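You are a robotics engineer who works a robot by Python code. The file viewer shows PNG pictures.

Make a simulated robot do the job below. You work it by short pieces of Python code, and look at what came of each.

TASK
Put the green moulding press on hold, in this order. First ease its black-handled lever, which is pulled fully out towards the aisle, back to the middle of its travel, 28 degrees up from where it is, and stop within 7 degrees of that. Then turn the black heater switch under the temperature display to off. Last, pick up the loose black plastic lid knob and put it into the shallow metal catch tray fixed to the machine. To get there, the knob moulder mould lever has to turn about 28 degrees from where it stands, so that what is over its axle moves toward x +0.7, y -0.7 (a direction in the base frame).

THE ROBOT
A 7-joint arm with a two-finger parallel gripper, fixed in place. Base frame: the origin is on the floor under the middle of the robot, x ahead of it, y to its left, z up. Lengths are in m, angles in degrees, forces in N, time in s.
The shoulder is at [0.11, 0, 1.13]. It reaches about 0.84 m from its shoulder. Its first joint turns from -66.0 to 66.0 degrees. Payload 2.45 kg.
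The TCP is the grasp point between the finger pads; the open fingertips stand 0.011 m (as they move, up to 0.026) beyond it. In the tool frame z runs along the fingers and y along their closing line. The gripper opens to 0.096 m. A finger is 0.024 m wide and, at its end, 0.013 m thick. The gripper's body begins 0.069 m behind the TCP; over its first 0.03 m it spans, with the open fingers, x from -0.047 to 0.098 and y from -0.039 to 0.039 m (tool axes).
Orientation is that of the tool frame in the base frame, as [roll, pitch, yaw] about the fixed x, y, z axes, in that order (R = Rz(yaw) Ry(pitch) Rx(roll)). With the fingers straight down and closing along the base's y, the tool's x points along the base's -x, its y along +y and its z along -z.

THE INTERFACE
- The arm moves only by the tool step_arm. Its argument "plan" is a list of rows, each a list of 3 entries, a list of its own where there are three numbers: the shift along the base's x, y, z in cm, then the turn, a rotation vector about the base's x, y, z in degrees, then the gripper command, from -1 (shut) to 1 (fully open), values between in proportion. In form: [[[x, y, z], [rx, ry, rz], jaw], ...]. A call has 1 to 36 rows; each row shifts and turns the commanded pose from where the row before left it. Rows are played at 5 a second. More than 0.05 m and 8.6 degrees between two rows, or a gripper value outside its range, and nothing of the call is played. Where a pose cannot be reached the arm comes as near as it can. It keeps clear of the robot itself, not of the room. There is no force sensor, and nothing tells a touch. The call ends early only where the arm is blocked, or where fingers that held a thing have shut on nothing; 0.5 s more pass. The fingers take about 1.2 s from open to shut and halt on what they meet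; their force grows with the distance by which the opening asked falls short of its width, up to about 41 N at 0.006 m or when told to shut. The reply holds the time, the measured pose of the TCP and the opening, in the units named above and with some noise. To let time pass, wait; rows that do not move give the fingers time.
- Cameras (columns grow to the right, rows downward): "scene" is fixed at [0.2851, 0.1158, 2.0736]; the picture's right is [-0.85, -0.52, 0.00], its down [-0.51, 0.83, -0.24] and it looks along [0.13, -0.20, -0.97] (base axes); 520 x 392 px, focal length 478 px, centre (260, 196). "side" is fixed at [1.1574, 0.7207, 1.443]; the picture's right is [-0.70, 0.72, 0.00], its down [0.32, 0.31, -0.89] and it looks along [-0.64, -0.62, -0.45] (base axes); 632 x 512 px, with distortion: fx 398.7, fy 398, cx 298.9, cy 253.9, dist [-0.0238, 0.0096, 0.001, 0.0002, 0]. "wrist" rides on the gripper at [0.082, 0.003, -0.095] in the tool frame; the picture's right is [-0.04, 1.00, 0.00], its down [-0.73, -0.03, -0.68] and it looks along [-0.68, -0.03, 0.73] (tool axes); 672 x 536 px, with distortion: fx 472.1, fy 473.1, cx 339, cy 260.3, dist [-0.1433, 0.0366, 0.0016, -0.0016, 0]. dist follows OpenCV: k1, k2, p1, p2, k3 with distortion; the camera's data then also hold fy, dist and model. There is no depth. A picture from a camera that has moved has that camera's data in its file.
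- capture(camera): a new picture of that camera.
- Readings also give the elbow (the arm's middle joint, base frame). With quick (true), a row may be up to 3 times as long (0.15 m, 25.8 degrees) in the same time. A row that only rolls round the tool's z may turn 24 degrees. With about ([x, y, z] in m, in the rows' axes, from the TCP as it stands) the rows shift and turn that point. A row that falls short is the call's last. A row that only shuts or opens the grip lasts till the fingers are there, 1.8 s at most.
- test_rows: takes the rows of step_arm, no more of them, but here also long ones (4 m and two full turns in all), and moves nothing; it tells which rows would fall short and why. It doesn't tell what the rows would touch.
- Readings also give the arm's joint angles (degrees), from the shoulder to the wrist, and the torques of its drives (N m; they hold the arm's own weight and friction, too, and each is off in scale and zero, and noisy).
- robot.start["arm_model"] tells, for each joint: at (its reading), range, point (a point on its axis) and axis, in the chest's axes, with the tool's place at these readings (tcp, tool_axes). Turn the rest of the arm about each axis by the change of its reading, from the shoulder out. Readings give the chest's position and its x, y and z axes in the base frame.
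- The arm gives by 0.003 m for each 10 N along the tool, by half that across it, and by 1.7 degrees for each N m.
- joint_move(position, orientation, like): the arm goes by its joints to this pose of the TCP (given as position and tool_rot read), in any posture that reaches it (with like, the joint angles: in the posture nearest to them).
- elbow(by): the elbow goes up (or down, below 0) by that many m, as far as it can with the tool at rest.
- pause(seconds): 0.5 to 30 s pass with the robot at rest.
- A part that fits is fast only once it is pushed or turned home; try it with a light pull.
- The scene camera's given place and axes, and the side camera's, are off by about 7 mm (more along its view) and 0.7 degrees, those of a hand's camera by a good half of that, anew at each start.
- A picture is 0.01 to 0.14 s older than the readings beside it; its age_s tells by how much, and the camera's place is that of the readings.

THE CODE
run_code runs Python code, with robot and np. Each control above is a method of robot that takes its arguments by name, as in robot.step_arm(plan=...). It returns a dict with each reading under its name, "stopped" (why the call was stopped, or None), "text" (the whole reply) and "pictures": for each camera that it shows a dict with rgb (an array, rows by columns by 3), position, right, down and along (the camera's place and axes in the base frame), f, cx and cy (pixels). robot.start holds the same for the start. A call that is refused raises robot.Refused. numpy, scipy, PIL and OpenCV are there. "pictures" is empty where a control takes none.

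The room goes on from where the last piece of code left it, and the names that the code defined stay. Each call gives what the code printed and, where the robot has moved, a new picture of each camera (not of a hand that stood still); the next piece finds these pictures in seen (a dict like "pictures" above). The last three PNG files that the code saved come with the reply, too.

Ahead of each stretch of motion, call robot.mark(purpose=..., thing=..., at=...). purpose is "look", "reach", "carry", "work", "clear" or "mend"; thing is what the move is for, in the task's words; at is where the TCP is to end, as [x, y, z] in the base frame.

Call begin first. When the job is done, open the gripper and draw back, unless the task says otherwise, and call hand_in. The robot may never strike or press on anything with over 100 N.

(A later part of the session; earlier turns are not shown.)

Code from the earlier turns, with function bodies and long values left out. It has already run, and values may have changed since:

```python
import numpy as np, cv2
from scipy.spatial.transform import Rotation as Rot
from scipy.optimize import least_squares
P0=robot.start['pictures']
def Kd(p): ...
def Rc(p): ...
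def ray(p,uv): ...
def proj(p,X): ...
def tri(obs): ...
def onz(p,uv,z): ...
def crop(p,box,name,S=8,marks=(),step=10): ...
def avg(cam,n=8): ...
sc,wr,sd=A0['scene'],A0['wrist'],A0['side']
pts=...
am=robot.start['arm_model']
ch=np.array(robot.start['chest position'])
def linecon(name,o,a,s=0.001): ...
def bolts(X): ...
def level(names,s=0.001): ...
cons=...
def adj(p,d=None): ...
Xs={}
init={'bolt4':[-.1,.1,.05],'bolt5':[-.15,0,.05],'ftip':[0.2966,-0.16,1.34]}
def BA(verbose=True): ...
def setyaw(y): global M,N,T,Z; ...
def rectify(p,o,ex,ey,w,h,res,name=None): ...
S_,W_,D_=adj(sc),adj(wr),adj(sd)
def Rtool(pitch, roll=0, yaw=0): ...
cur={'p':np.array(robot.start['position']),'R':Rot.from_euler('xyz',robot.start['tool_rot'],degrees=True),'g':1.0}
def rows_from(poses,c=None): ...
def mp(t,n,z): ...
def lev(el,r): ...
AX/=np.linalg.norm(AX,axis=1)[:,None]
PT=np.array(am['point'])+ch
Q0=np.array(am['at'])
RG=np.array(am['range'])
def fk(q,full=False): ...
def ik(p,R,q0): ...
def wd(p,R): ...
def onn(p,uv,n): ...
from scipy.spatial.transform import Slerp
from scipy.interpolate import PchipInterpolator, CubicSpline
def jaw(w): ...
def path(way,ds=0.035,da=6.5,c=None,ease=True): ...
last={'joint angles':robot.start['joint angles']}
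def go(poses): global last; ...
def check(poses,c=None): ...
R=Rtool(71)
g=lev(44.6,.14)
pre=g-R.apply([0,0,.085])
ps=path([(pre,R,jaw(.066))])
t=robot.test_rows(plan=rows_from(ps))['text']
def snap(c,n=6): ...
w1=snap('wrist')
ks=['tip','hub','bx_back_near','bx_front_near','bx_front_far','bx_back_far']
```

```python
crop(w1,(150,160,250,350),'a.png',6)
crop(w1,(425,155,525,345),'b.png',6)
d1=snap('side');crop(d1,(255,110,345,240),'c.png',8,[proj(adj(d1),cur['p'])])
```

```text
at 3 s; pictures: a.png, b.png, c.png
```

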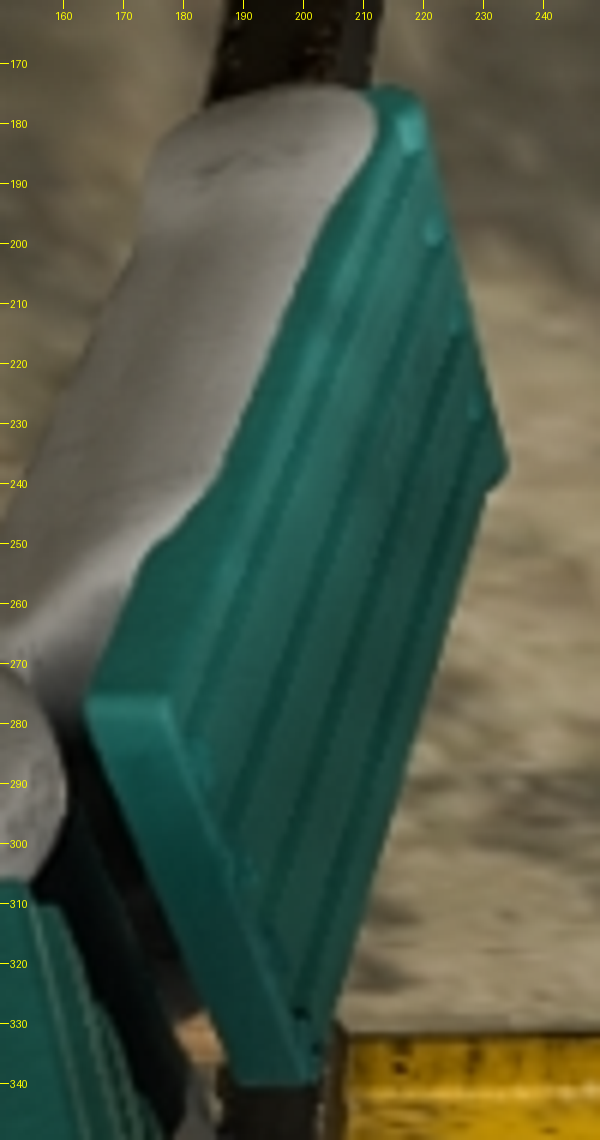

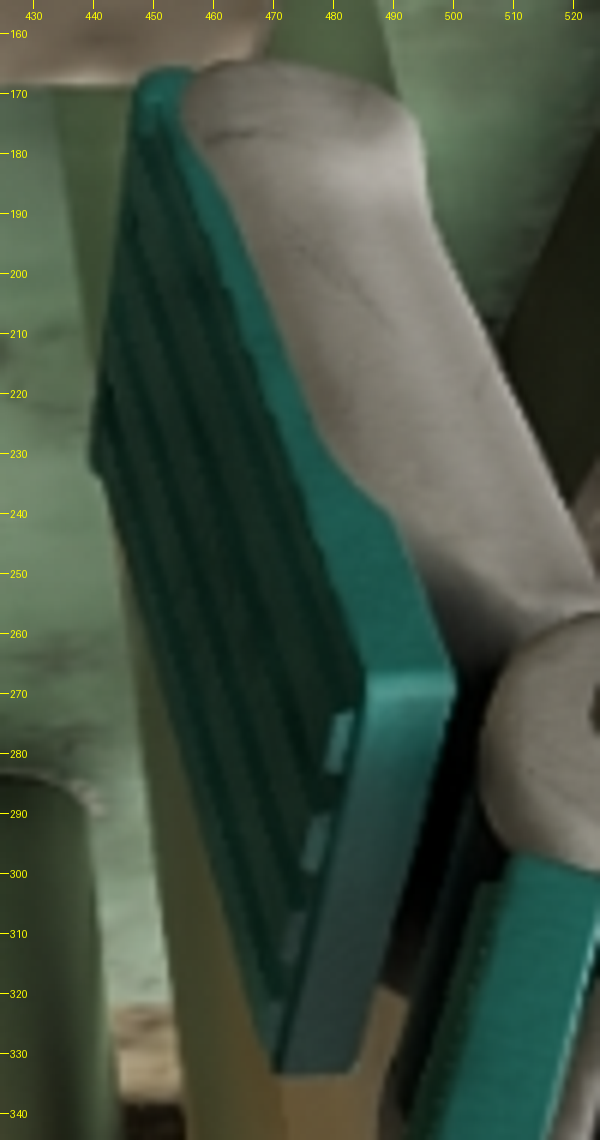

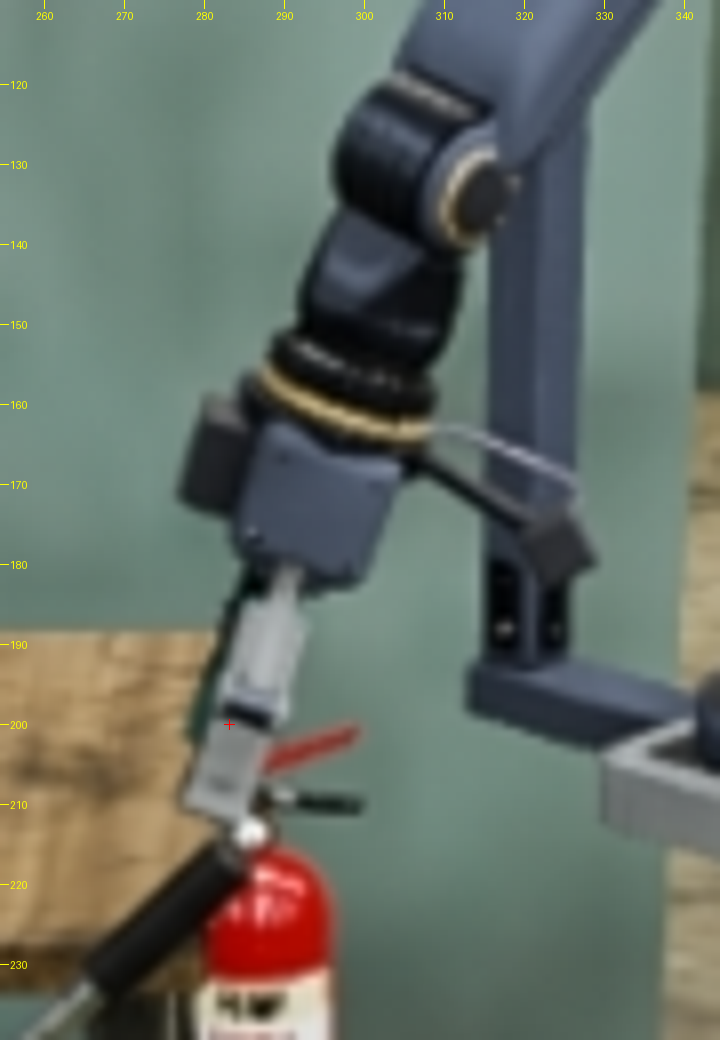

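```python
pts['tip'].append((w1,(328.2,107.7)));pts['bx_back_near'].append((w1,(364,168.5)));pts['bx_front_near'].append((w1,(365.5,91)));pts['bx_front_far'].append((w1,(487.5,89.3)))
def toolpose(p):
    # tool pose from the camera's nominal pose
    Rt0=Rot.from_euler('xyz',robot.start['tool_rot'],degrees=True).as_matrix();p0=P0['wrist']
    Rct=Rc(p0)@Rt0;off=Rt0.T@(p0['position']-np.array(robot.start['position']))
    Rt=Rc(p).T@Rct;return p['position']-Rt@off,Rt
tp,tR=toolpose(w1);print(M@tp)
pad={'pLt+':(219.5,174),'pLt-':(234.5,238),'pLr+':(177.3,276.5),'pLr-':(201.5,340),'pRt+':(447,166.5),'pRt-':(439.3,232),'pRr+':(485.5,268),'pRr-':(470,333.3)}
for k,uv in pad.items():
    pts[k]=[(w1,uv)];init[k]=tp+tR@[.012*(1 if k[3]=='+' else -1),.0335*(1 if k[1]=='R' else -1),.02 if k[2]=='t' else -.02]
def padcon(X):
    L={k:tR.T@(X[k]-tp) for k in pad};r=[]
    for e in('t+','t-','r+','r-'):
        r+=list((L['pL'+e]*[1,-1,1]-L['pR'+e])/0.0004);r.append((L['pR'+e][1]-0.0337)/0.0006)
    for e in'tr': r+=list((L['pR'+e+'+']*[-1,1,1]-L['pR'+e+'-'])/0.0005)
    return np.array(r)
cons.append(padcon)
BA(False)
for k in pad: print(k,tR.T@(Xs[k]-tp))
for n in ['tip','hbase','hub','bx_back_near','bx_front_near','bx_front_far','sw_mark','scr_tl','scr_bl','knob_top','spot2']: print(n,M@Xs[n],[tuple(np.round(proj(adj(p),Xs[n])-uv,1).tolist()) for p,uv in pts[n]])
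v=M@(Xs['tip']-Xs['hub']);print(np.degrees(np.arctan2(v[2],v[1])),np.linalg.norm(v))
```

```text
[ 0.1851 -0.3311  1.038 ]
scene [0.0091 0.0001 0.0134] [ 0.0098 -0.0048  1.0447]
wrist [ 0.0009  0.0007 -0.0026] [ 0.2811 -0.2163  0.1143]
side [0.0053 0.0046 0.0127] [-0.0966  0.3223 -0.0076]
cost 21.726958078503525
pLt+ [ 0.0121 -0.0329  0.0196]
pLt- [-0.0121 -0.033   0.0196]
pLr+ [ 0.0116 -0.0345 -0.0223]
pLr- [-0.0113 -0.0345 -0.0224]
pRt+ [0.012  0.0331 0.0195]
pRt- [-0.0122  0.0331  0.0195]
pRr+ [ 0.0115  0.0345 -0.0224]
pRr- [-0.0114  0.0344 -0.0224]
tip [ 0.1837 -0.3298  0.9866] [(-0.0, 0.2), (-0.0, -0.4), (-0.0, 0.3), (0.0, 0.2)]
hbase [ 0.1838 -0.3814  0.9357] [(-0.1, 0.7), (-1.0, 0.5), (0.2, -0.1)]
hub [ 0.1835 -0.4569  0.8624] [(0.0, -0.2), (0.3, -0.2), (-0.0, 0.0)]
bx_back_near [ 0.2002 -0.4948  0.8784] [(-0.1, 0.0), (0.1, -0.8), (0.3, 0.2), (0.1, 1.1)]
bx_front_near [ 0.2011 -0.4189  0.8789] [(0.1, -0.5), (-0.7, -0.4), (0.2, 0.1), (0.5, -0.2)]
bx_front_far [ 0.2761 -0.4195  0.8785] [(0.3, -0.6), (0.1, -0.1), (-0.3, -0.2), (0.4, -0.4)]
sw_mark [ 0.1085 -0.4892  1.21  ] [(-0.4, -0.2), (-0.0, -0.5), (0.0, -0.4)]
scr_tl [ 0.1527 -0.5166  1.3107] [(-0.0, 0.0), (-0.0, 0.0)]
scr_bl [ 0.1528 -0.5165  1.0899] [(-0.0, 0.3), (-0.3, 0.2)]
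knob_top [ 0.4867 -0.4275  0.8435] [(0.0, 0.0), (-0.0, -0.0)]
spot2 [ 0.5124 -0.461   0.821 ] [(0.0, 0.1), (-0.1, -0.0)]
44.329823293870916 0.1777064430633091
at 3 s; pictures: none, as the robot has not moved
```

```python
hub=M@Xs['hub'];hub[0]=0.1837;el0=44.4
R=Rtool(71.5);g=lev(el0,.14)
ps=path([(g,R,jaw(.05))],ds=0.022)+[(g,R,-1)]
check(ps)
robot.mark(purpose='reach',thing='black-handled lever',at=g.tolist())
go(ps)
```

```text
6 rows, min wrist dist 0.2374 every row is in reach
time: 5.6
position: [0.3823, -0.1218, 0.9597]
tool_rot: [179.8, 18.6, 135.1]
grip_width: 0.0228
joint angles: [37.5, 15.5, 20.9, 145.6, -77.8, 13.8, 102.1]
joint torques: [0.54, -5.39, -1.1, -1.97, 0.03, 0.71, -0.08]
elbow: [0.2029, -0.0595, 1.4341]
joints allow a turn about the tool's z of: [220.0, -280.0]
chest position: [0.1091, -0.0007, 1.1297]
chest axes: [[1.0, 0.0, -0.0001], [0.0, 1.0, 0.0], [0.0001, 0.0, 1.0]]
stopped None err mm (t,n,z) [ 1.1  0.8 -0.7] deg [-0.1  -0.19  0.26]
at 6 s; pictures: scene, wrist, side
```

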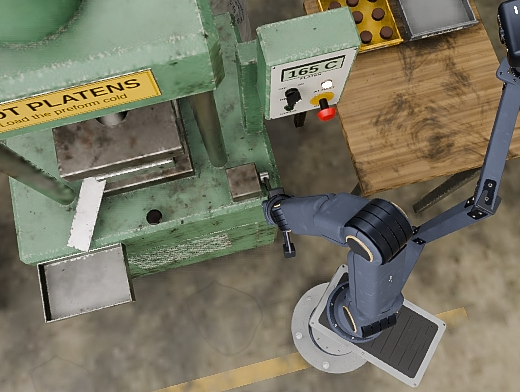

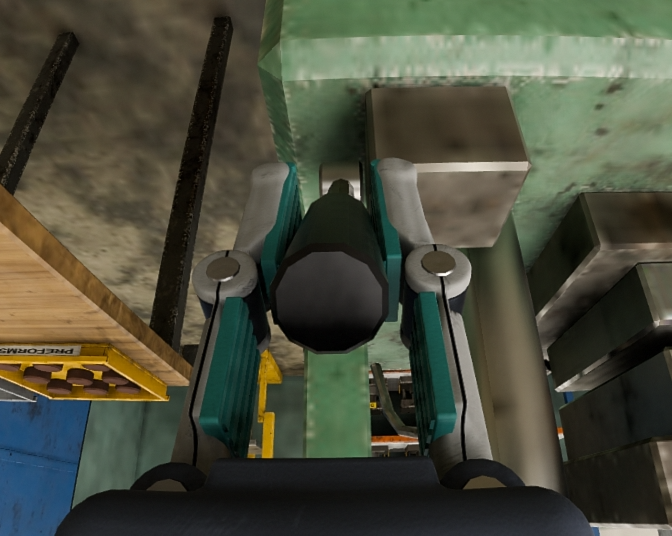

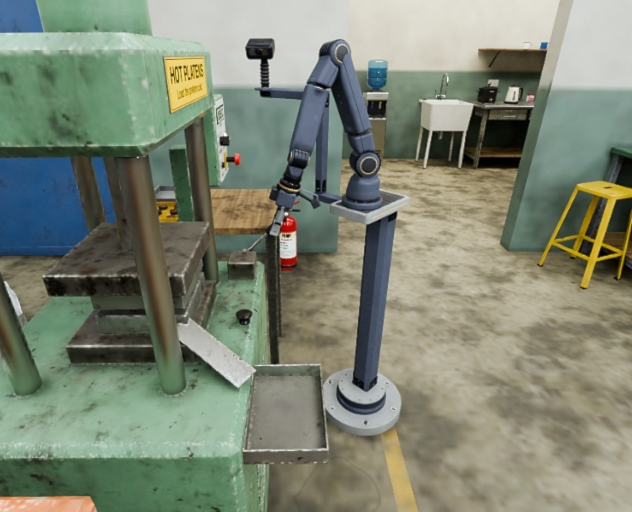

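```python
w2=snap('wrist')
u=np.arange(1,11)/10;ds_=28*(0.4*u+0.6*(3*u**2-2*u**3))
ps=[(lev(el0+d,.14),Rtool(71.5+d),-1) for d in ds_]
check(ps)
if robot.test_rows(plan=rows_from(ps))['text'].startswith('every'):
    robot.mark(purpose='work',thing='black-handled lever',at=ps[-1][0].tolist())
    go(ps)
```

```text
10 rows, min wrist dist 0.2473 every row is in reach
time: 7.9
position: [0.423, -0.1606, 0.9951]
tool_rot: [179.6, -10.1, 135.2]
grip_width: 0.0228
joint angles: [55.0, 29.3, 32.5, 111.2, -14.4, 53.8, 29.7]
joint torques: [0.57, -7.74, -0.85, -3.68, -1.27, -0.48, -0.02]
elbow: [0.2251, -0.1423, 1.3991]
joints allow a turn about the tool's z of: [210.0, -210.0]
chest position: [0.1089, -0.0006, 1.1297]
chest axes: [[1.0, 0.0, 0.0], [0.0, 1.0, -0.0001], [0.0, 0.0001, 1.0]]
stopped None err mm (t,n,z) [ 2.6  2.2 -0.8] deg [ 0.6  -0.39  0.23]
at 8 s; pictures: scene, wrist, side
```

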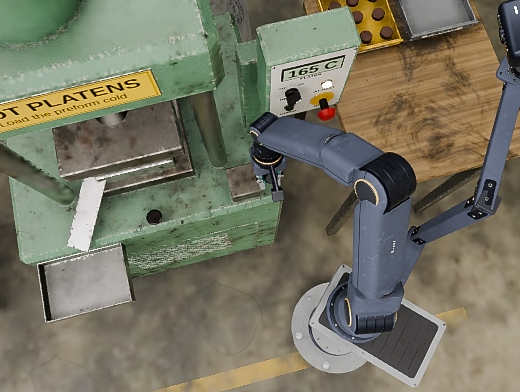

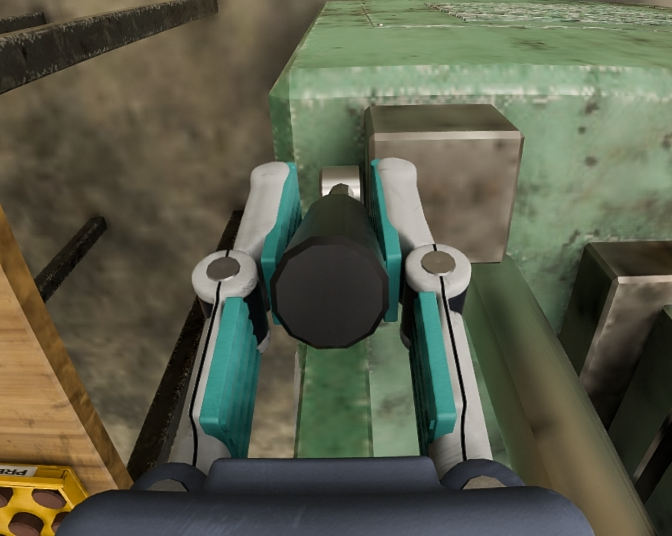

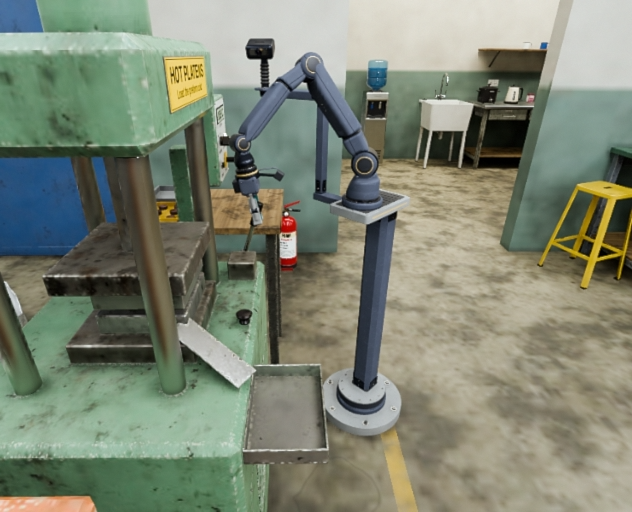

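```python
d2=snap('side')
crop(d2,(215,170,295,270),'a.png',10,[proj(adj(d2),lev(e,r)) for e in(el0+21,el0+28,el0+35) for r in(.04,.07,.1)])
def Rsw(th,al): return Rot.from_rotvec(N*np.radians(th))*Rtool(al)
W_=adj(wr)
nf=(M@Xs['sw_mark'])[1]-0.0005
e1=onn(W_,(263.5,253.3),nf);e2=onn(W_,(290.3,249),nf);print(e1,e2,(e1+e2)/2,np.degrees(np.arctan2(*(e1-e2)[[0,2]])))
sw=(e1+e2)/2
def swpose(th,al,back=0,depth=0.012):
    R=Rsw(th,al);return mp(sw[0],sw[1]-depth,sw[2])-R.apply([0,0,.0258+back]),R
def sim(ps,every=1):
    q=np.array(last['joint angles'])
    for i,(p,R,g) in enumerate(ps):
        q,e=ik(p,R,q)
        if i%every==0 or i==len(ps)-1: print(i,q.round(0),round(e,1),'tip',(M@(p+R.apply([0,0,.024]))).round(3),'wd',round(wd(p,R),3))
al=28
p3,R3=swpose(-45,al,.035)
ps=[(cur['p'],cur['R'],jaw(.045))]+path([(mp(.184,-.398,1.08),Rtool(86),jaw(.045)),(mp(.14,-.412,1.19),Rsw(-25,52),jaw(.045)),(p3,R3,jaw(.04))])
full=ps+[(*swpose(-45,al,b),0) for b in(.02,0)]+[(*swpose(t,al),-1) for t in range(-36,46,9)]
check(ps);check(full);sim(full)
```

```text
[ 0.1038 -0.4897  1.2153] [ 0.1246 -0.4897  1.1948] [ 0.1142 -0.4897  1.2051] -45.39042878726221
18 rows, min wrist dist 0.2513 every row is in reach
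30 rows, min wrist dist 0.2513 would fall short: row 26, 27, 28, 29, 30 (row 26: joint 1, 5 at its end (1 is at the shoulder); short by 0.003 m and 10.0 degrees; another posture of the arm reaches the last pose)
0 [ 55.  29.  32. 111. -15.  53.  30.] 0.0 tip [ 0.184 -0.411  0.972] wd 0.396
1 [ 56.  24.  33. 114. -13.  53.  30.] 0.0 tip [ 0.184 -0.407  0.993] wd 0.386
2 [ 57.  18.  35. 116. -12.  52.  29.] 0.0 tip [ 0.184 -0.403  1.017] wd 0.377
3 [ 58.  12.  36. 118.  -9.  52.  28.] 0.0 tip [ 0.184 -0.4    1.041] wd 0.368
4 [ 60.   6.  36. 119.  -6.  50.  25.] 0.0 tip [ 0.184 -0.4    1.062] wd 0.361
5 [ 62.   1.  34. 121.   1.  48.  19.] 0.0 tip [ 0.183 -0.403  1.082] wd 0.353
6 [ 62.  -5.  31. 123.   8.  45.  12.] 0.0 tip [ 0.18  -0.406  1.101] wd 0.344
7 [ 62. -10.  26. 126.  16.  43.   4.] 0.0 tip [ 0.175 -0.41   1.119] wd 0.334
8 [ 60. -13.  20. 128.  24.  41.  -4.] 0.0 tip [ 0.168 -0.414  1.136] wd 0.324
9 [ 58. -16.  15. 130.  31.  38. -12.] 0.0 tip [ 0.16  -0.419  1.152] wd 0.313
10 [ 56. -18.   9. 132.  39.  36. -20.] 0.0 tip [ 0.153 -0.424  1.165] wd 0.302
11 [ 53. -20.   3. 135.  48.  33. -28.] 0.0 tip [ 0.145 -0.429  1.177] wd 0.291
12 [ 51. -21.  -1. 137.  56.  31. -35.] 0.0 tip [ 0.138 -0.435  1.187] wd 0.282
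13 [ 48. -21.  -5. 138.  65.  29. -42.] 0.0 tip [ 0.13  -0.442  1.196] wd 0.274
14 [ 46. -21.  -9. 140.  76.  28. -52.] 0.0 tip [ 0.122 -0.449  1.203] wd 0.267
15 [ 46. -21. -11. 141.  88.  28. -62.] 0.0 tip [ 0.115 -0.457  1.21 ] wd 0.261
16 [ 46. -20. -12. 142.  98.  30. -70.] 0.0 tip [ 0.108 -0.463  1.214] wd 0.256
17 [ 47. -18. -12. 143. 106.  32. -77.] 0.0 tip [ 0.102 -0.469  1.217] wd 0.251
18 [ 47. -15. -10. 142. 111.  32. -81.] 0.0 tip [ 0.107 -0.482  1.212] wd 0.257
19 [ 47. -11.  -9. 140. 117.  32. -85.] 0.0 tip [ 0.114 -0.5    1.206] wd 0.265
20 [ 47. -13.  -5. 139. 116.  25. -90.] 0.0 tip [ 0.114 -0.5    1.206] wd 0.27
21 [ 47. -14.  -1. 138. 117.  17. -96.] 0.0 tip [ 0.114 -0.5    1.206] wd 0.275
22 [  51.  -15.    5.  137.  120.   11. -103.] 0.0 tip [ 0.114 -0.5    1.206] wd 0.279
23 [  61.  -16.   17.  136.  124.    7. -112.] 0.0 tip [ 0.114 -0.5    1.206] wd 0.283
24 [  64.  -17.   23.  136.  164.    2. -157.] 2.0 tip [ 0.114 -0.5    1.206] wd 0.285
25 [ 50. -15.  16. 135.  81. -12. -80.] 0.2 tip [ 0.114 -0.5    1.206] wd 0.287
26 [ 49. -14.  20. 135.  84. -20. -88.] 0.0 tip [ 0.114 -0.5    1.206] wd 0.288
27 [ 49. -12.  23. 135.  84. -27. -93.] 0.0 tip [ 0.115 -0.5    1.206] wd 0.289
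28 [ 48. -10.  27. 135.  82. -35. -97.] 0.0 tip [ 0.115 -0.5    1.206] wd 0.288
29 [  47.   -7.   29.  136.   80.  -43. -101.] 0.0 tip [ 0.115 -0.5    1.206] wd 0.287
at 8 s; pictures: scene, wrist, side, a.png
```

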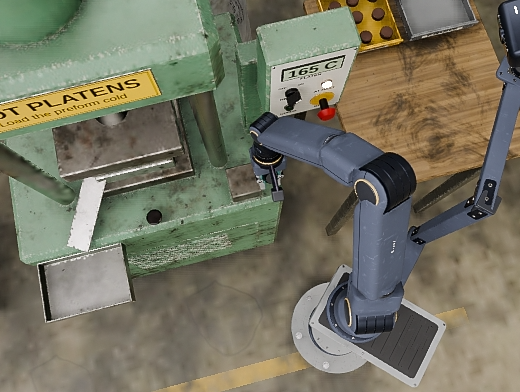

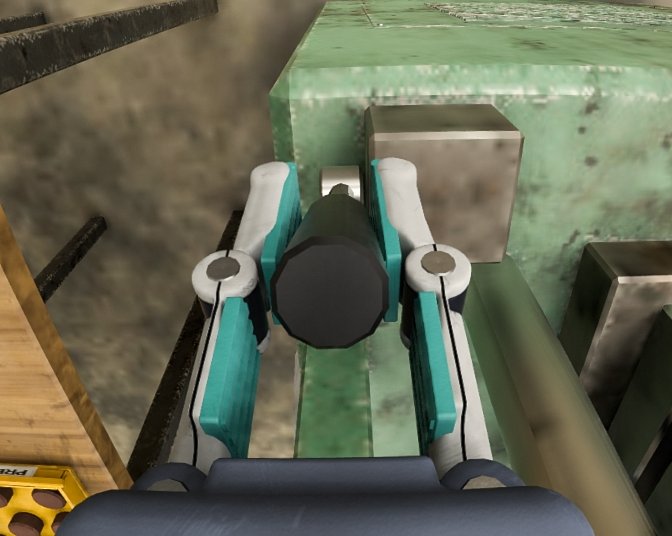

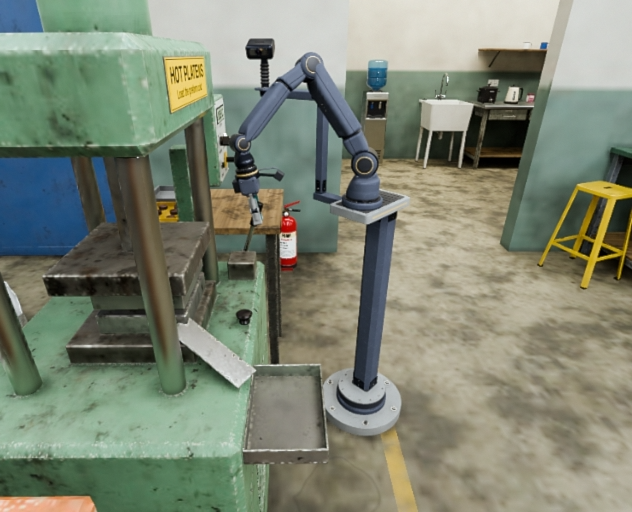

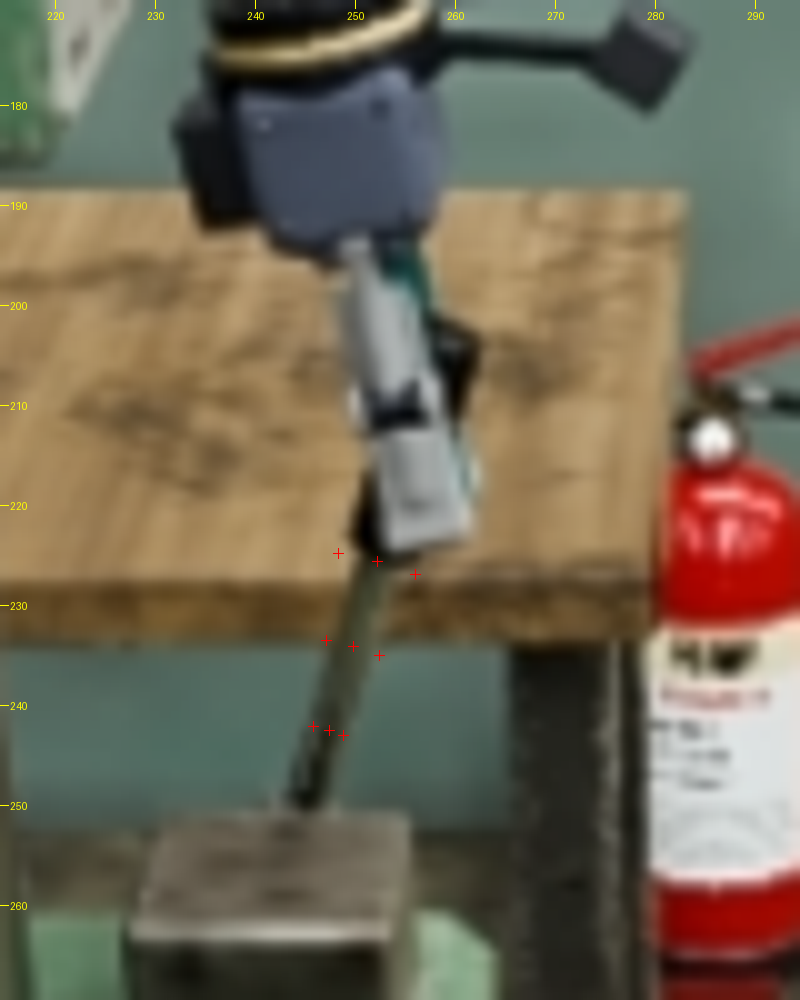

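```python
def swplan(al,back=.03):
    p3,R3=swpose(-45,al,back)
    ps=[(cur['p'],cur['R'],jaw(.045))]+path([(mp(.184,-.398,1.08),Rtool(86),jaw(.045)),(mp(.14,-.412,1.19),Rsw(-25,52),jaw(.045)),(p3,R3,jaw(.04))],da=7)
    return ps,ps+[(*swpose(-45,al,b),0) for b in(0,)]+[(*swpose(t,al),-1) for t in np.arange(-37.5,46,7.5)]
for al in(18,21,24,26,28,29,30,31,32,34,36,40):
    ps,full=swplan(al);print(al,end=' ');check(full)
```

```text
18 31 rows, min wrist dist 0.2144 would fall short: row 17, 18, 24, 25, 26, 27, 28, 29, 30, 31 (row 17: joint 4 at its end (1 is at the shoulder); short by 0.006 m and 5.0 degrees; another posture of the arm reaches the last pose)
21 31 rows, min wrist dist 0.2252 would fall short: row 18, 25, 26, 27, 28, 29, 30, 31 (row 18: joint 4 at its end (1 is at the shoulder); short by 0.005 m and 3.0 degrees; another posture of the arm reaches the last pose)
24 31 rows, min wrist dist 0.2368 would fall short: row 25, 26, 27, 28, 29, 30, 31 (row 25: joint 1, 5 at its end (1 is at the shoulder); short by 0.002 m and 5.0 degrees; another posture of the arm reaches the last pose)
26 30 rows, min wrist dist 0.2448 would fall short: row 24, 25, 26, 27, 28, 29, 30 (row 24: joint 1, 5 at its end (1 is at the shoulder); short by 0.002 m and 3.0 degrees; another posture of the arm reaches the last pose)
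28 30 rows, min wrist dist 0.2531 would fall short: row 25, 26, 27, 28, 29, 30 (row 25: joint 1, 5 at its end (1 is at the shoulder); short by 0.003 m and 8.0 degrees; another posture of the arm reaches the last pose)
29 30 rows, min wrist dist 0.2573 would fall short: row 25, 26, 27, 28, 29, 30 (row 25: joint 1, 5 at its end (1 is at the shoulder); short by 0.003 m and 7.0 degrees; another posture of the arm reaches the last pose)
30 30 rows, min wrist dist 0.2615 every row is in reach
31 30 rows, min wrist dist 0.2658 every row is in reach
32 29 rows, min wrist dist 0.2702 every row is in reach
34 29 rows, min wrist dist 0.279 every row is in reach
36 29 rows, min wrist dist 0.2872 every row is in reach
40 29 rows, min wrist dist 0.2934 every row is in reach
at 8 s; pictures: scene, wrist, side
```

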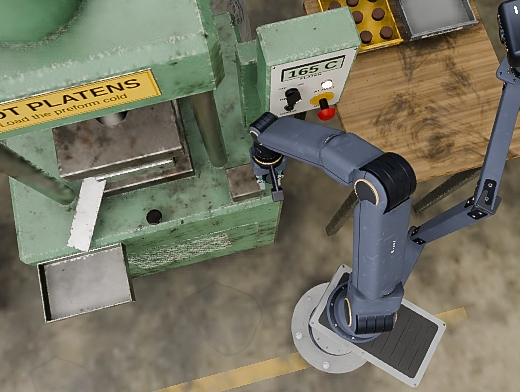

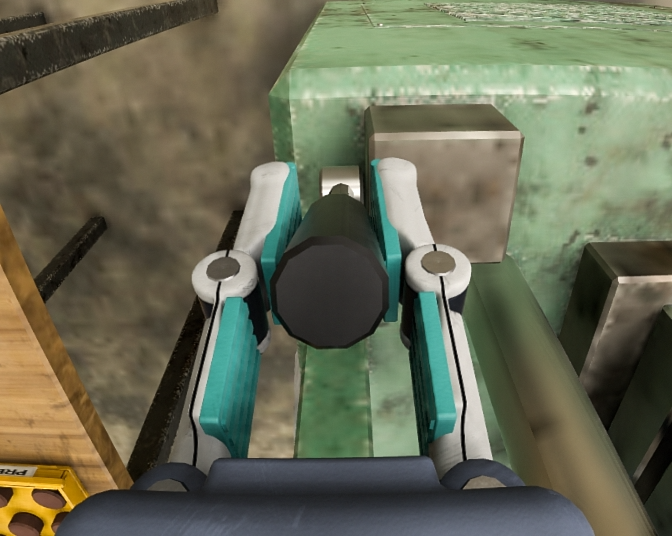

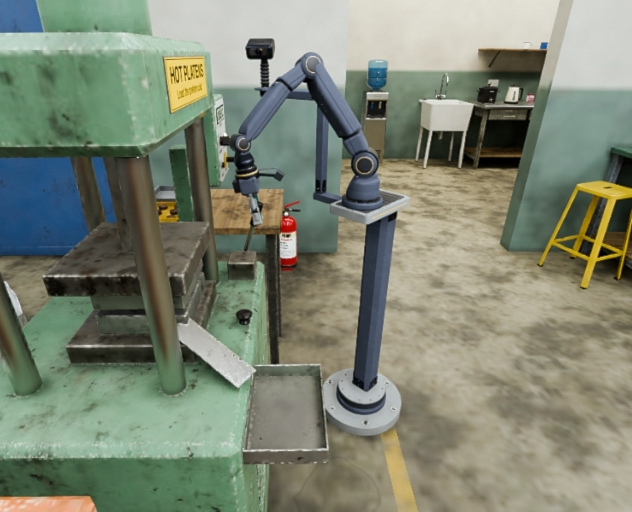

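```python
al=35
ps,full=swplan(al,.035);check(full);sim(full)
assert robot.test_rows(plan=rows_from(full))['text'].startswith('every')
robot.mark(purpose='clear',thing='black-handled lever',at=ps[4][0].tolist())
go(ps[:5])
assert last['stopped'] is None and last['grip_width']>.04
robot.mark(purpose='reach',thing='black heater switch',at=swpose(-45,al)[0].tolist())
go(ps[5:])
```

```text
29 rows, min wrist dist 0.2824 every row is in reach
0 [ 55.  29.  32. 111. -15.  53.  30.] 0.0 tip [ 0.184 -0.411  0.972] wd 0.396
1 [ 56.  24.  33. 114. -13.  53.  30.] 0.0 tip [ 0.184 -0.407  0.993] wd 0.386
2 [ 57.  18.  35. 116. -11.  52.  29.] 0.0 tip [ 0.184 -0.402  1.018] wd 0.376
3 [ 58.  12.  36. 118.  -9.  52.  27.] 0.0 tip [ 0.184 -0.4    1.043] wd 0.368
4 [ 60.   6.  36. 120.  -5.  50.  24.] 0.0 tip [ 0.184 -0.401  1.065] wd 0.36
5 [ 62.  -1.  33. 122.   3.  47.  17.] 0.0 tip [ 0.183 -0.403  1.086] wd 0.35
6 [ 62.  -6.  29. 124.  11.  44.   9.] 0.0 tip [ 0.179 -0.407  1.106] wd 0.339
7 [ 61. -11.  24. 127.  20.  41.   0.] 0.0 tip [ 0.173 -0.411  1.125] wd 0.328
8 [ 59. -15.  17. 129.  28.  39.  -8.] 0.0 tip [ 0.165 -0.416  1.143] wd 0.316
9 [ 56. -18.  11. 132.  36.  36. -17.] 0.0 tip [ 0.156 -0.422  1.159] wd 0.305
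10 [ 53. -20.   4. 134.  45.  34. -26.] 0.0 tip [ 0.148 -0.427  1.173] wd 0.294
11 [ 51. -20.  -1. 135.  54.  33. -33.] 0.0 tip [ 0.139 -0.434  1.186] wd 0.289
12 [ 49. -20.  -6. 136.  63.  33. -40.] 0.0 tip [ 0.128 -0.443  1.198] wd 0.286
13 [ 48. -19. -10. 136.  71.  34. -48.] 0.0 tip [ 0.118 -0.454  1.207] wd 0.284
14 [ 48. -17. -13. 136.  79.  35. -54.] 0.0 tip [ 0.108 -0.463  1.214] wd 0.283
15 [ 48. -16. -15. 136.  86.  37. -60.] 0.0 tip [ 0.099 -0.472  1.22 ] wd 0.282
16 [ 46. -10. -13. 135.  96.  35. -67.] 0.0 tip [ 0.113 -0.5    1.206] wd 0.291
17 [ 46. -11. -10. 134.  90.  28. -65.] 0.0 tip [ 0.114 -0.5    1.206] wd 0.296
18 [ 46. -13.  -6. 133.  83.  22. -62.] 0.0 tip [ 0.114 -0.5    1.206] wd 0.3
19 [ 48. -14.  -1. 132.  72.  17. -55.] 0.0 tip [ 0.114 -0.5    1.206] wd 0.304
20 [ 56. -14.   9. 131.  58.  13. -44.] 0.0 tip [ 0.114 -0.5    1.206] wd 0.308
21 [ 64. -15.  20. 130.  41.  11. -30.] 0.0 tip [ 0.114 -0.5    1.206] wd 0.311
22 [ 64. -16.  23. 130.   3.  10.   4.] 0.1 tip [ 0.114 -0.5    1.206] wd 0.314
23 [ 64. -15.  27. 130. -32.  12.  35.] 0.1 tip [ 0.114 -0.5    1.206] wd 0.315
24 [ 64. -14.  31. 129. -53.  17.  52.] 0.0 tip [ 0.114 -0.5    1.206] wd 0.317
25 [ 64. -13.  35. 129. -65.  23.  60.] 0.0 tip [ 0.115 -0.5    1.206] wd 0.317
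26 [ 64. -11.  39. 129. -73.  30.  64.] 0.0 tip [ 0.115 -0.5    1.206] wd 0.317
27 [ 64.  -9.  43. 129. -79.  38.  66.] 0.0 tip [ 0.115 -0.5    1.206] wd 0.317
28 [ 63.  -6.  46. 130. -84.  46.  66.] 0.0 tip [ 0.115 -0.5    1.206] wd 0.315
time: 10.0
position: [0.4094, -0.1526, 1.087]
tool_rot: [178.4, 6.2, 134.5]
grip_width: 0.0452
joint angles: [54.6, 5.2, 29.5, 120.2, -4.1, 49.0, 22.7]
joint torques: [-0.07, -5.1, -0.44, -4.6, 0.08, -0.26, -0.04]
elbow: [0.1535, -0.0355, 1.4504]
joints allow a turn about the tool's z of: [150.0, -190.0]
chest position: [0.109, -0.0007, 1.1297]
chest axes: [[1.0, 0.0, 0.0], [0.0, 1.0, 0.0], [0.0, 0.0, 1.0]]
stopped None err mm (t,n,z) [-1.5  1.  -1.7] deg [-0.22 -0.14  0.18]
time: 12.7
position: [0.3836, -0.2578, 1.2281]
tool_rot: [120.2, 35.5, 89.9]
grip_width: 0.0395
joint angles: [31.7, -17.7, -28.0, 136.5, 83.3, 31.5, -58.7]
joint torques: [-0.2, -3.4, 0.09, -5.24, 0.81, 0.26, 0.02]
elbow: [0.0414, 0.0287, 1.446]
joints allow a turn about the tool's z of: [230.0, -110.0]
chest position: [0.109, -0.0007, 1.1297]
chest axes: [[1.0, 0.0, 0.0], [0.0, 1.0, 0.0], [0.0, 0.0, 1.0]]
stopped None err mm (t,n,z) [ 0.2 -1.5 -1.6] deg [0.14 0.28 0.07]
at 13 s; pictures: scene, wrist, side
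```

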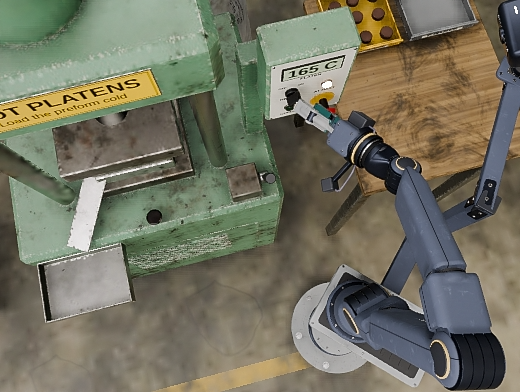

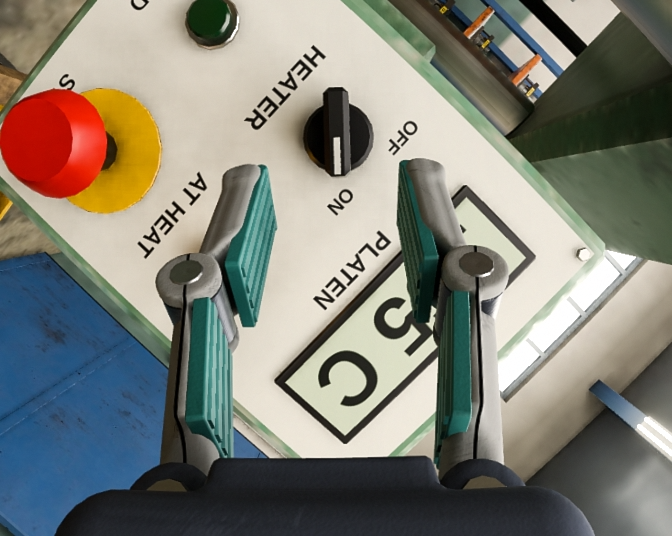

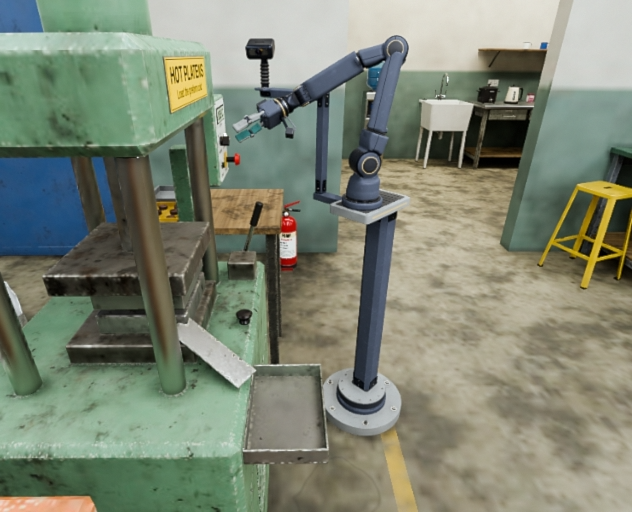

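```python
w3=snap('wrist');d3=snap('side');s3=snap('scene')
crop(w3,(285,75,425,225),'a.png',7,[proj(adj(w3),Xs['sw_mark']),proj(adj(w3),M.T@sw)])
crop(w3,(440,170,610,290),'b.png',6,[proj(adj(w3),Xs[k]) for k in('scr_tl','disp_tl')])
crop(d3,(215,185,295,270),'c.png',10,[proj(adj(d3),lev(e,r)) for e in(el0+21,el0+28,el0+35) for r in(.1,.178)])
```

```text
at 13 s; pictures: a.png, b.png, c.png
```

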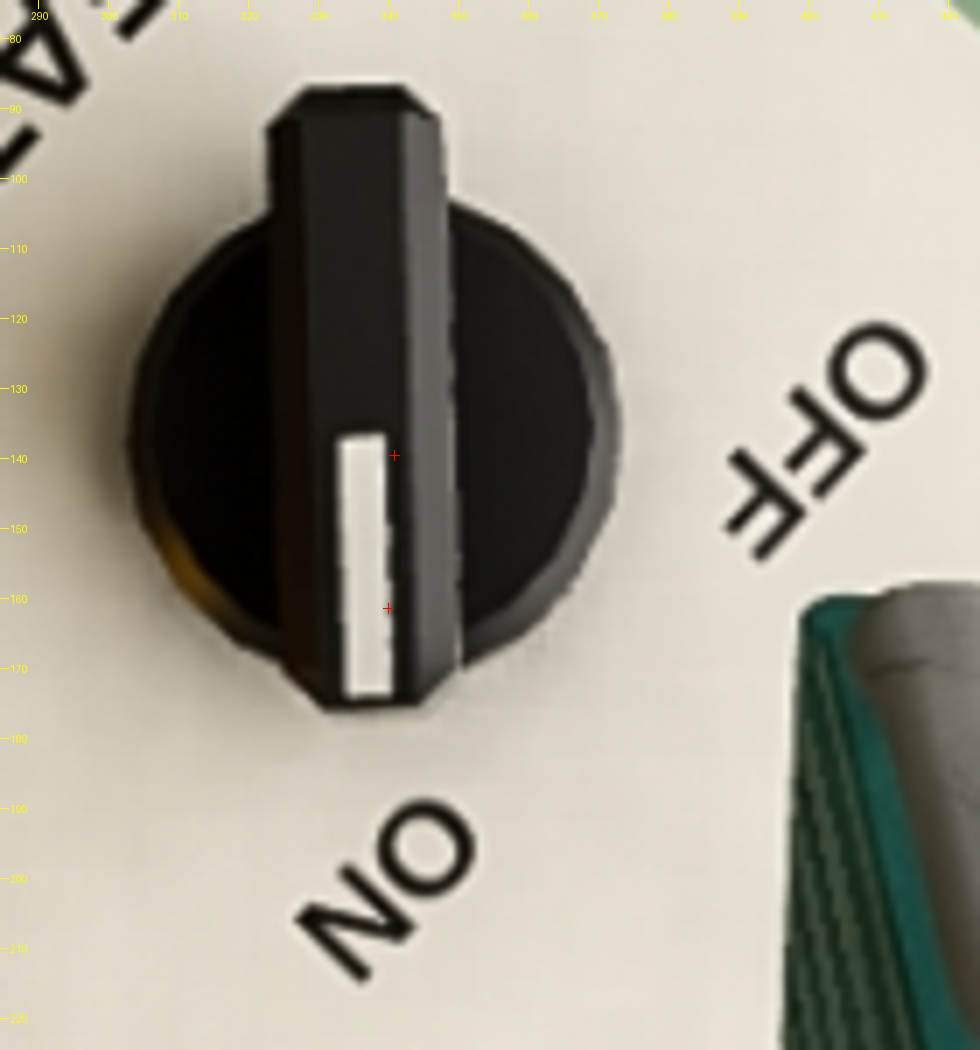

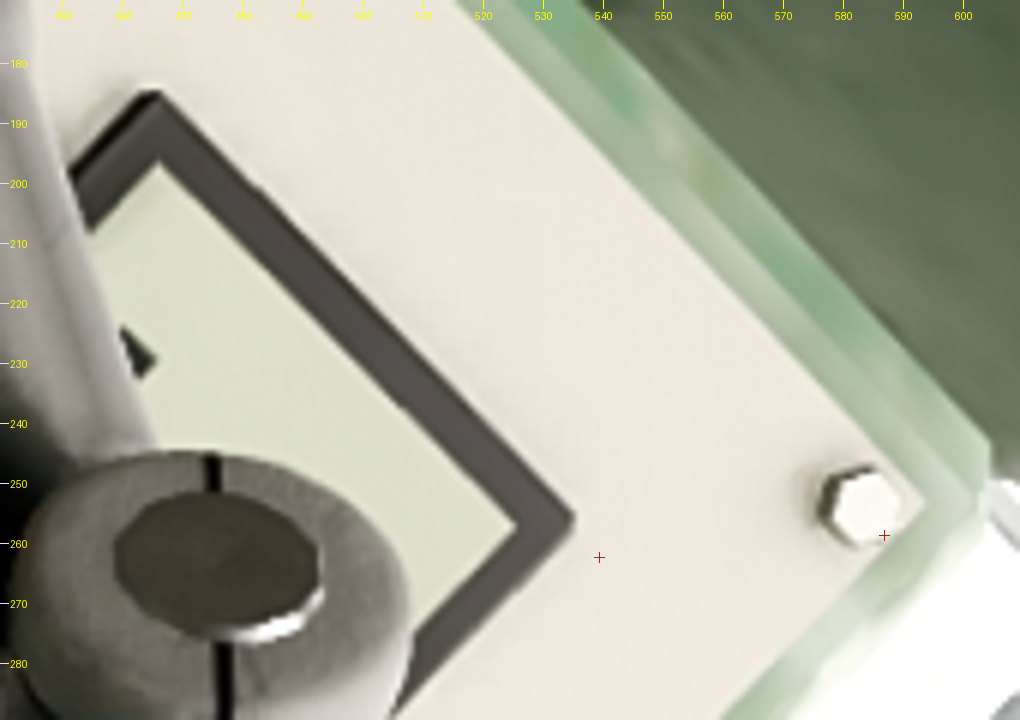

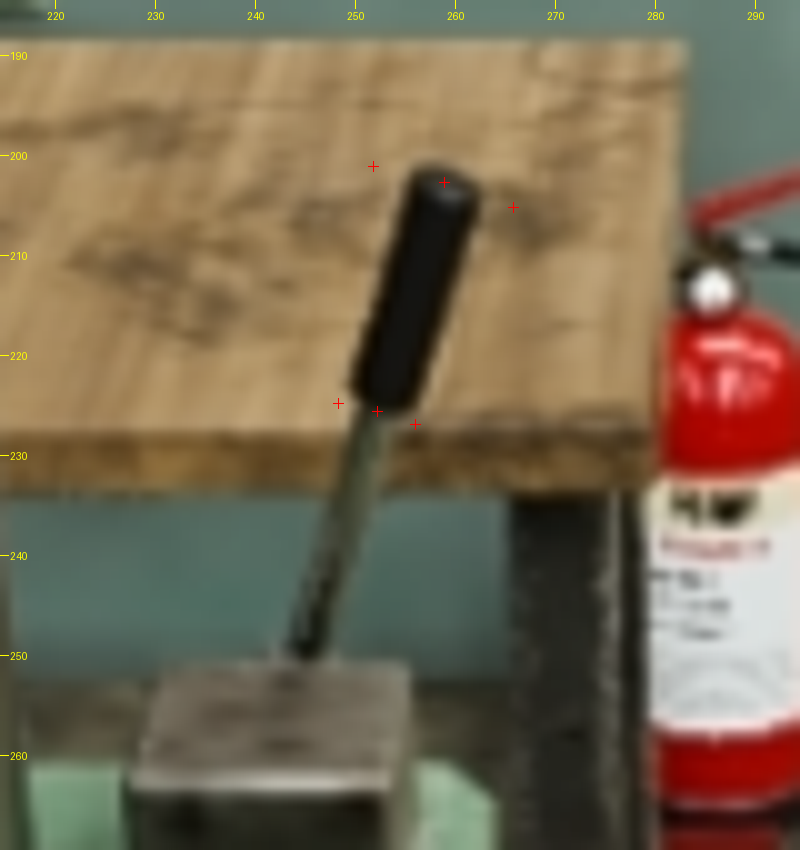

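```python
pts['sw_mark'].append((w3,(336.6,155.2)));pts['scr_tl'].append((w3,(583.8,254)));pts['disp_tl'].append((w3,(535.5,255.5)))
def fromrect(px,py): return tuple(proj(W0,mp(.118-(px-400)*.0001,-.521,1.2-(py-400)*.0001)))
W0=adj(wr,np.r_[0.0001,0.0021,-0.0015,np.radians([0.1115,-0.0626,0.1067])])
pts['O_off']=[(wr,fromrect(166,195)),(w3,(409.8,127.5))]
pts['O_on']=[(wr,fromrect(550,194)),(w3,(345.3,195.8))]
pts['mk_in']=[(wr,(277.5,250.3)),(w3,(336,136.6))]
pts['mk_out']=[(wr,(264,253.2)),(w3,(337.1,173.9))]
BA(False)
for n in ['tip','sw_mark','scr_tl','disp_tl','O_off','O_on','mk_in','mk_out','knob_top','spot2']: print(n,M@Xs[n],[tuple(np.round(proj(adj(p),Xs[n])-uv,1).tolist()) for p,uv in pts[n]])
W3=adj(w3);nf=(M@Xs['mk_in'])[1]-.0005;npan=(M@Xs['O_on'])[1]
e1=onn(W3,(337.3,176),nf-.001);e2=onn(W3,(335,86.8),nf-.002);print(e1,e2,(e1+e2)/2,np.degrees(np.arctan2(*(e1-e2)[[0,2]])),np.linalg.norm(e1-e2))
print('thick',np.linalg.norm(onn(W3,(323.3,130),nf-.002)-onn(W3,(349.3,129.5),nf-.002)))
c1=onn(W3,(302.7,137.5),npan+.005);c2=onn(W3,(373.3,136),npan+.005);print('collar',(c1+c2)/2,np.linalg.norm(c1-c2))
```

```text
scene [ 0.0063 -0.0006  0.0134] [-0.0059  0.1015  1.0653]
wrist [ 0.0011  0.0002 -0.0021] [ 0.2815 -0.2965  0.1583]
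side [0.0028 0.0089 0.0127] [ 0.0344  0.4    -0.0541]
cost 25.581656712339733
tip [ 0.1838 -0.3304  0.9856] [(0.2, 0.2), (-0.2, -0.2), (0.1, 0.2), (0.2, 0.1)]
sw_mark [ 0.1095 -0.4909  1.2074] [(-0.7, -0.1), (0.3, -0.3), (-0.1, -0.0), (-0.1, 0.3)]
scr_tl [ 0.1537 -0.5186  1.3087] [(-0.2, -0.1), (-0.2, -0.3), (0.2, 0.1)]
disp_tl [ 0.1384 -0.5189  1.2938] [(-0.8, 0.1), (-0.3, -0.4), (-0.2, 0.4), (0.3, 0.4)]
O_off [ 0.1394 -0.5196  1.2188] [(-0.1, -0.1), (0.0, -0.0)]
O_on [ 0.1012 -0.5198  1.2187] [(-0.0, -0.0), (0.0, -0.0)]
mk_in [ 0.1141 -0.4903  1.2029] [(-0.2, -0.2), (0.1, -0.1)]
mk_out [ 0.105  -0.4918  1.2119] [(-0.1, -0.1), (0.1, -0.0)]
knob_top [ 0.4874 -0.4285  0.8415] [(0.0, 0.0), (-0.0, -0.0)]
spot2 [ 0.5131 -0.462   0.819 ] [(0.0, 0.1), (-0.1, -0.0)]
[ 0.1045 -0.4918  1.2124] [ 0.1267 -0.4928  1.1904] [ 0.1156 -0.4923  1.2014] -45.31914462722341 0.031278948235624354
thick 0.009139239202859393
collar [ 0.1163 -0.5148  1.2006] 0.028086379930684663
at 13 s; pictures: none, as the robot has not moved
```

```python
sw=np.array([0.1159,-0.4915,1.2011])
def swpose(th,al=35,back=0,depth=0.0105,s0=-0.002):
    R=Rsw(th,al);s=Rot.from_rotvec(N*np.radians(th)).apply(Z)
    return mp(sw[0],sw[1]-depth,sw[2])+s*s0-R.apply([0,0,.0258+back]),R
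p,R=swpose(-45.2)
ps=path([(p,R,jaw(.03))],ds=0.014)+[(p,R,-1)]
check(ps+[(*swpose(t),-1) for t in np.arange(-40,46,5)])
robot.mark(purpose='reach',thing='black heater switch',at=p.tolist())
go(ps)
```

```text
23 rows, min wrist dist 0.283 every row is in reach
time: 15.2
position: [0.4176, -0.2648, 1.2105]
tool_rot: [119.5, 35.3, 89.7]
grip_width: 0.0095
joint angles: [28.7, -10.0, -27.8, 135.3, 97.7, 32.0, -70.3]
joint torques: [0.98, -2.9, -1.67, -3.82, 0.5, -0.62, -0.01]
elbow: [0.0774, 0.0032, 1.451]
joints allow a turn about the tool's z of: [240.0, -100.0]
chest position: [0.109, -0.0006, 1.1297]
chest axes: [[1.0, 0.0, 0.0], [0.0, 1.0, -0.0001], [0.0, 0.0001, 1.0]]
stopped None err mm (t,n,z) [ 2.1 -1.5  0.4] deg [-0.13 -0.06  0.28]
at 15 s; pictures: scene, wrist, side
```

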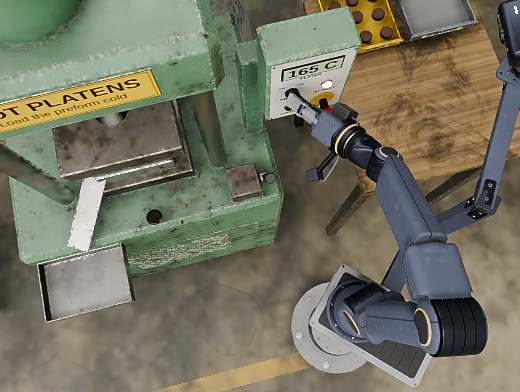

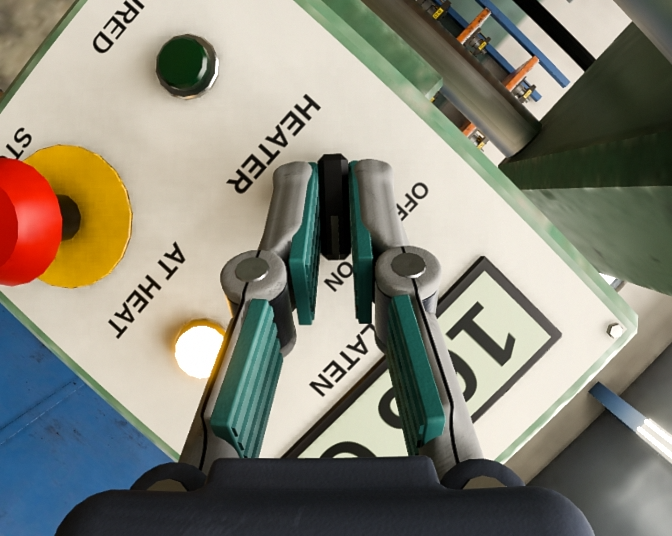

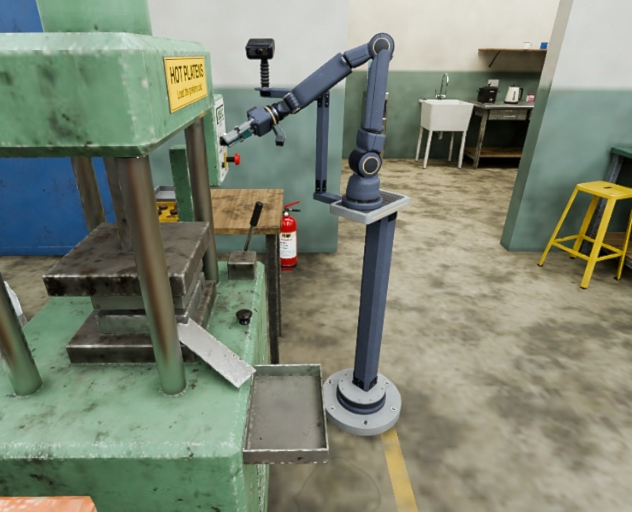

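```python
w4=snap('wrist',10);W4=adj(w4)
print(M@(toolpose(w4)[0]-cur['p'])*1000)
crop(w4,(270,135,450,300),'a.png',6,[proj(W4,Xs[k]) for k in('O_off','O_on')]+[proj(W4,M.T@sw),proj(W4,M.T@e1),proj(W4,M.T@e2)])
```

```text
[-0.3951 -0.7275 -1.5442]
at 15 s; pictures: a.png
```

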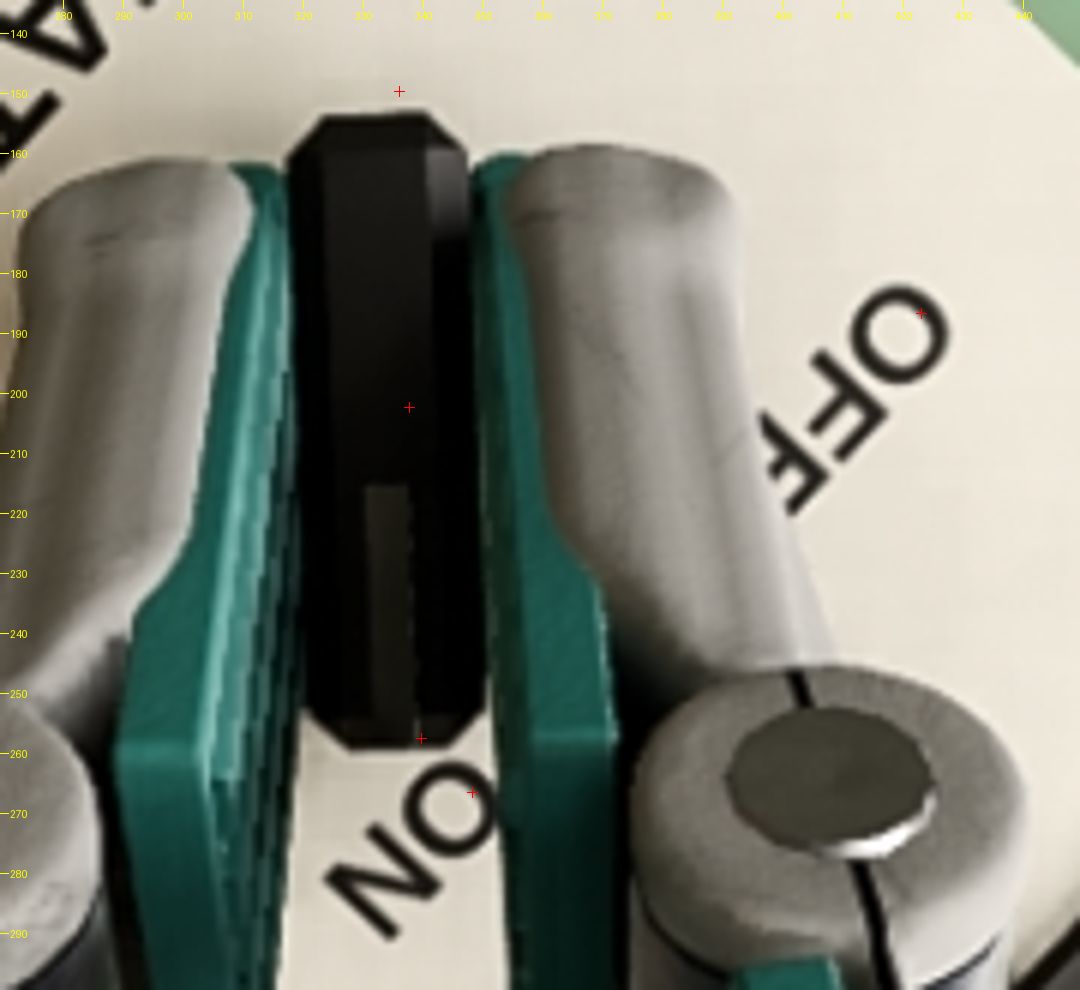

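```python
ths=[-42,-36.5,-30,-23,-17,-11.5,-6.5,-2,2.5,7,12,18,24.5,31.5,37.5,42,45]
ps=[(*swpose(t),-1) for t in ths]
check(ps)
assert robot.test_rows(plan=rows_from(ps))['text'].startswith('every')
robot.mark(purpose='work',thing='black heater switch',at=ps[-1][0].tolist())
go(ps)
```

```text
17 rows, min wrist dist 0.2896 every row is in reach
time: 19.0
position: [0.4282, -0.2527, 1.212]
tool_rot: [-119.0, 35.9, -179.2]
grip_width: 0.0095
joint angles: [49.4, -4.2, 33.8, 130.4, -87.9, 47.9, 69.0]
joint torques: [-1.28, -2.98, 0.19, -3.24, -0.1, -0.32, -0.08]
elbow: [0.1212, 0.0111, 1.452]
joints allow a turn about the tool's z of: [100.0, -240.0]
chest position: [0.1089, -0.0008, 1.1297]
chest axes: [[1.0, 0.0, 0.0], [0.0, 1.0, 0.0001], [0.0, -0.0001, 1.0]]
stopped None err mm (t,n,z) [-0.  -0.4  1.9] deg [-0.84  0.12  0.13]
at 19 s; pictures: scene, wrist, side
```

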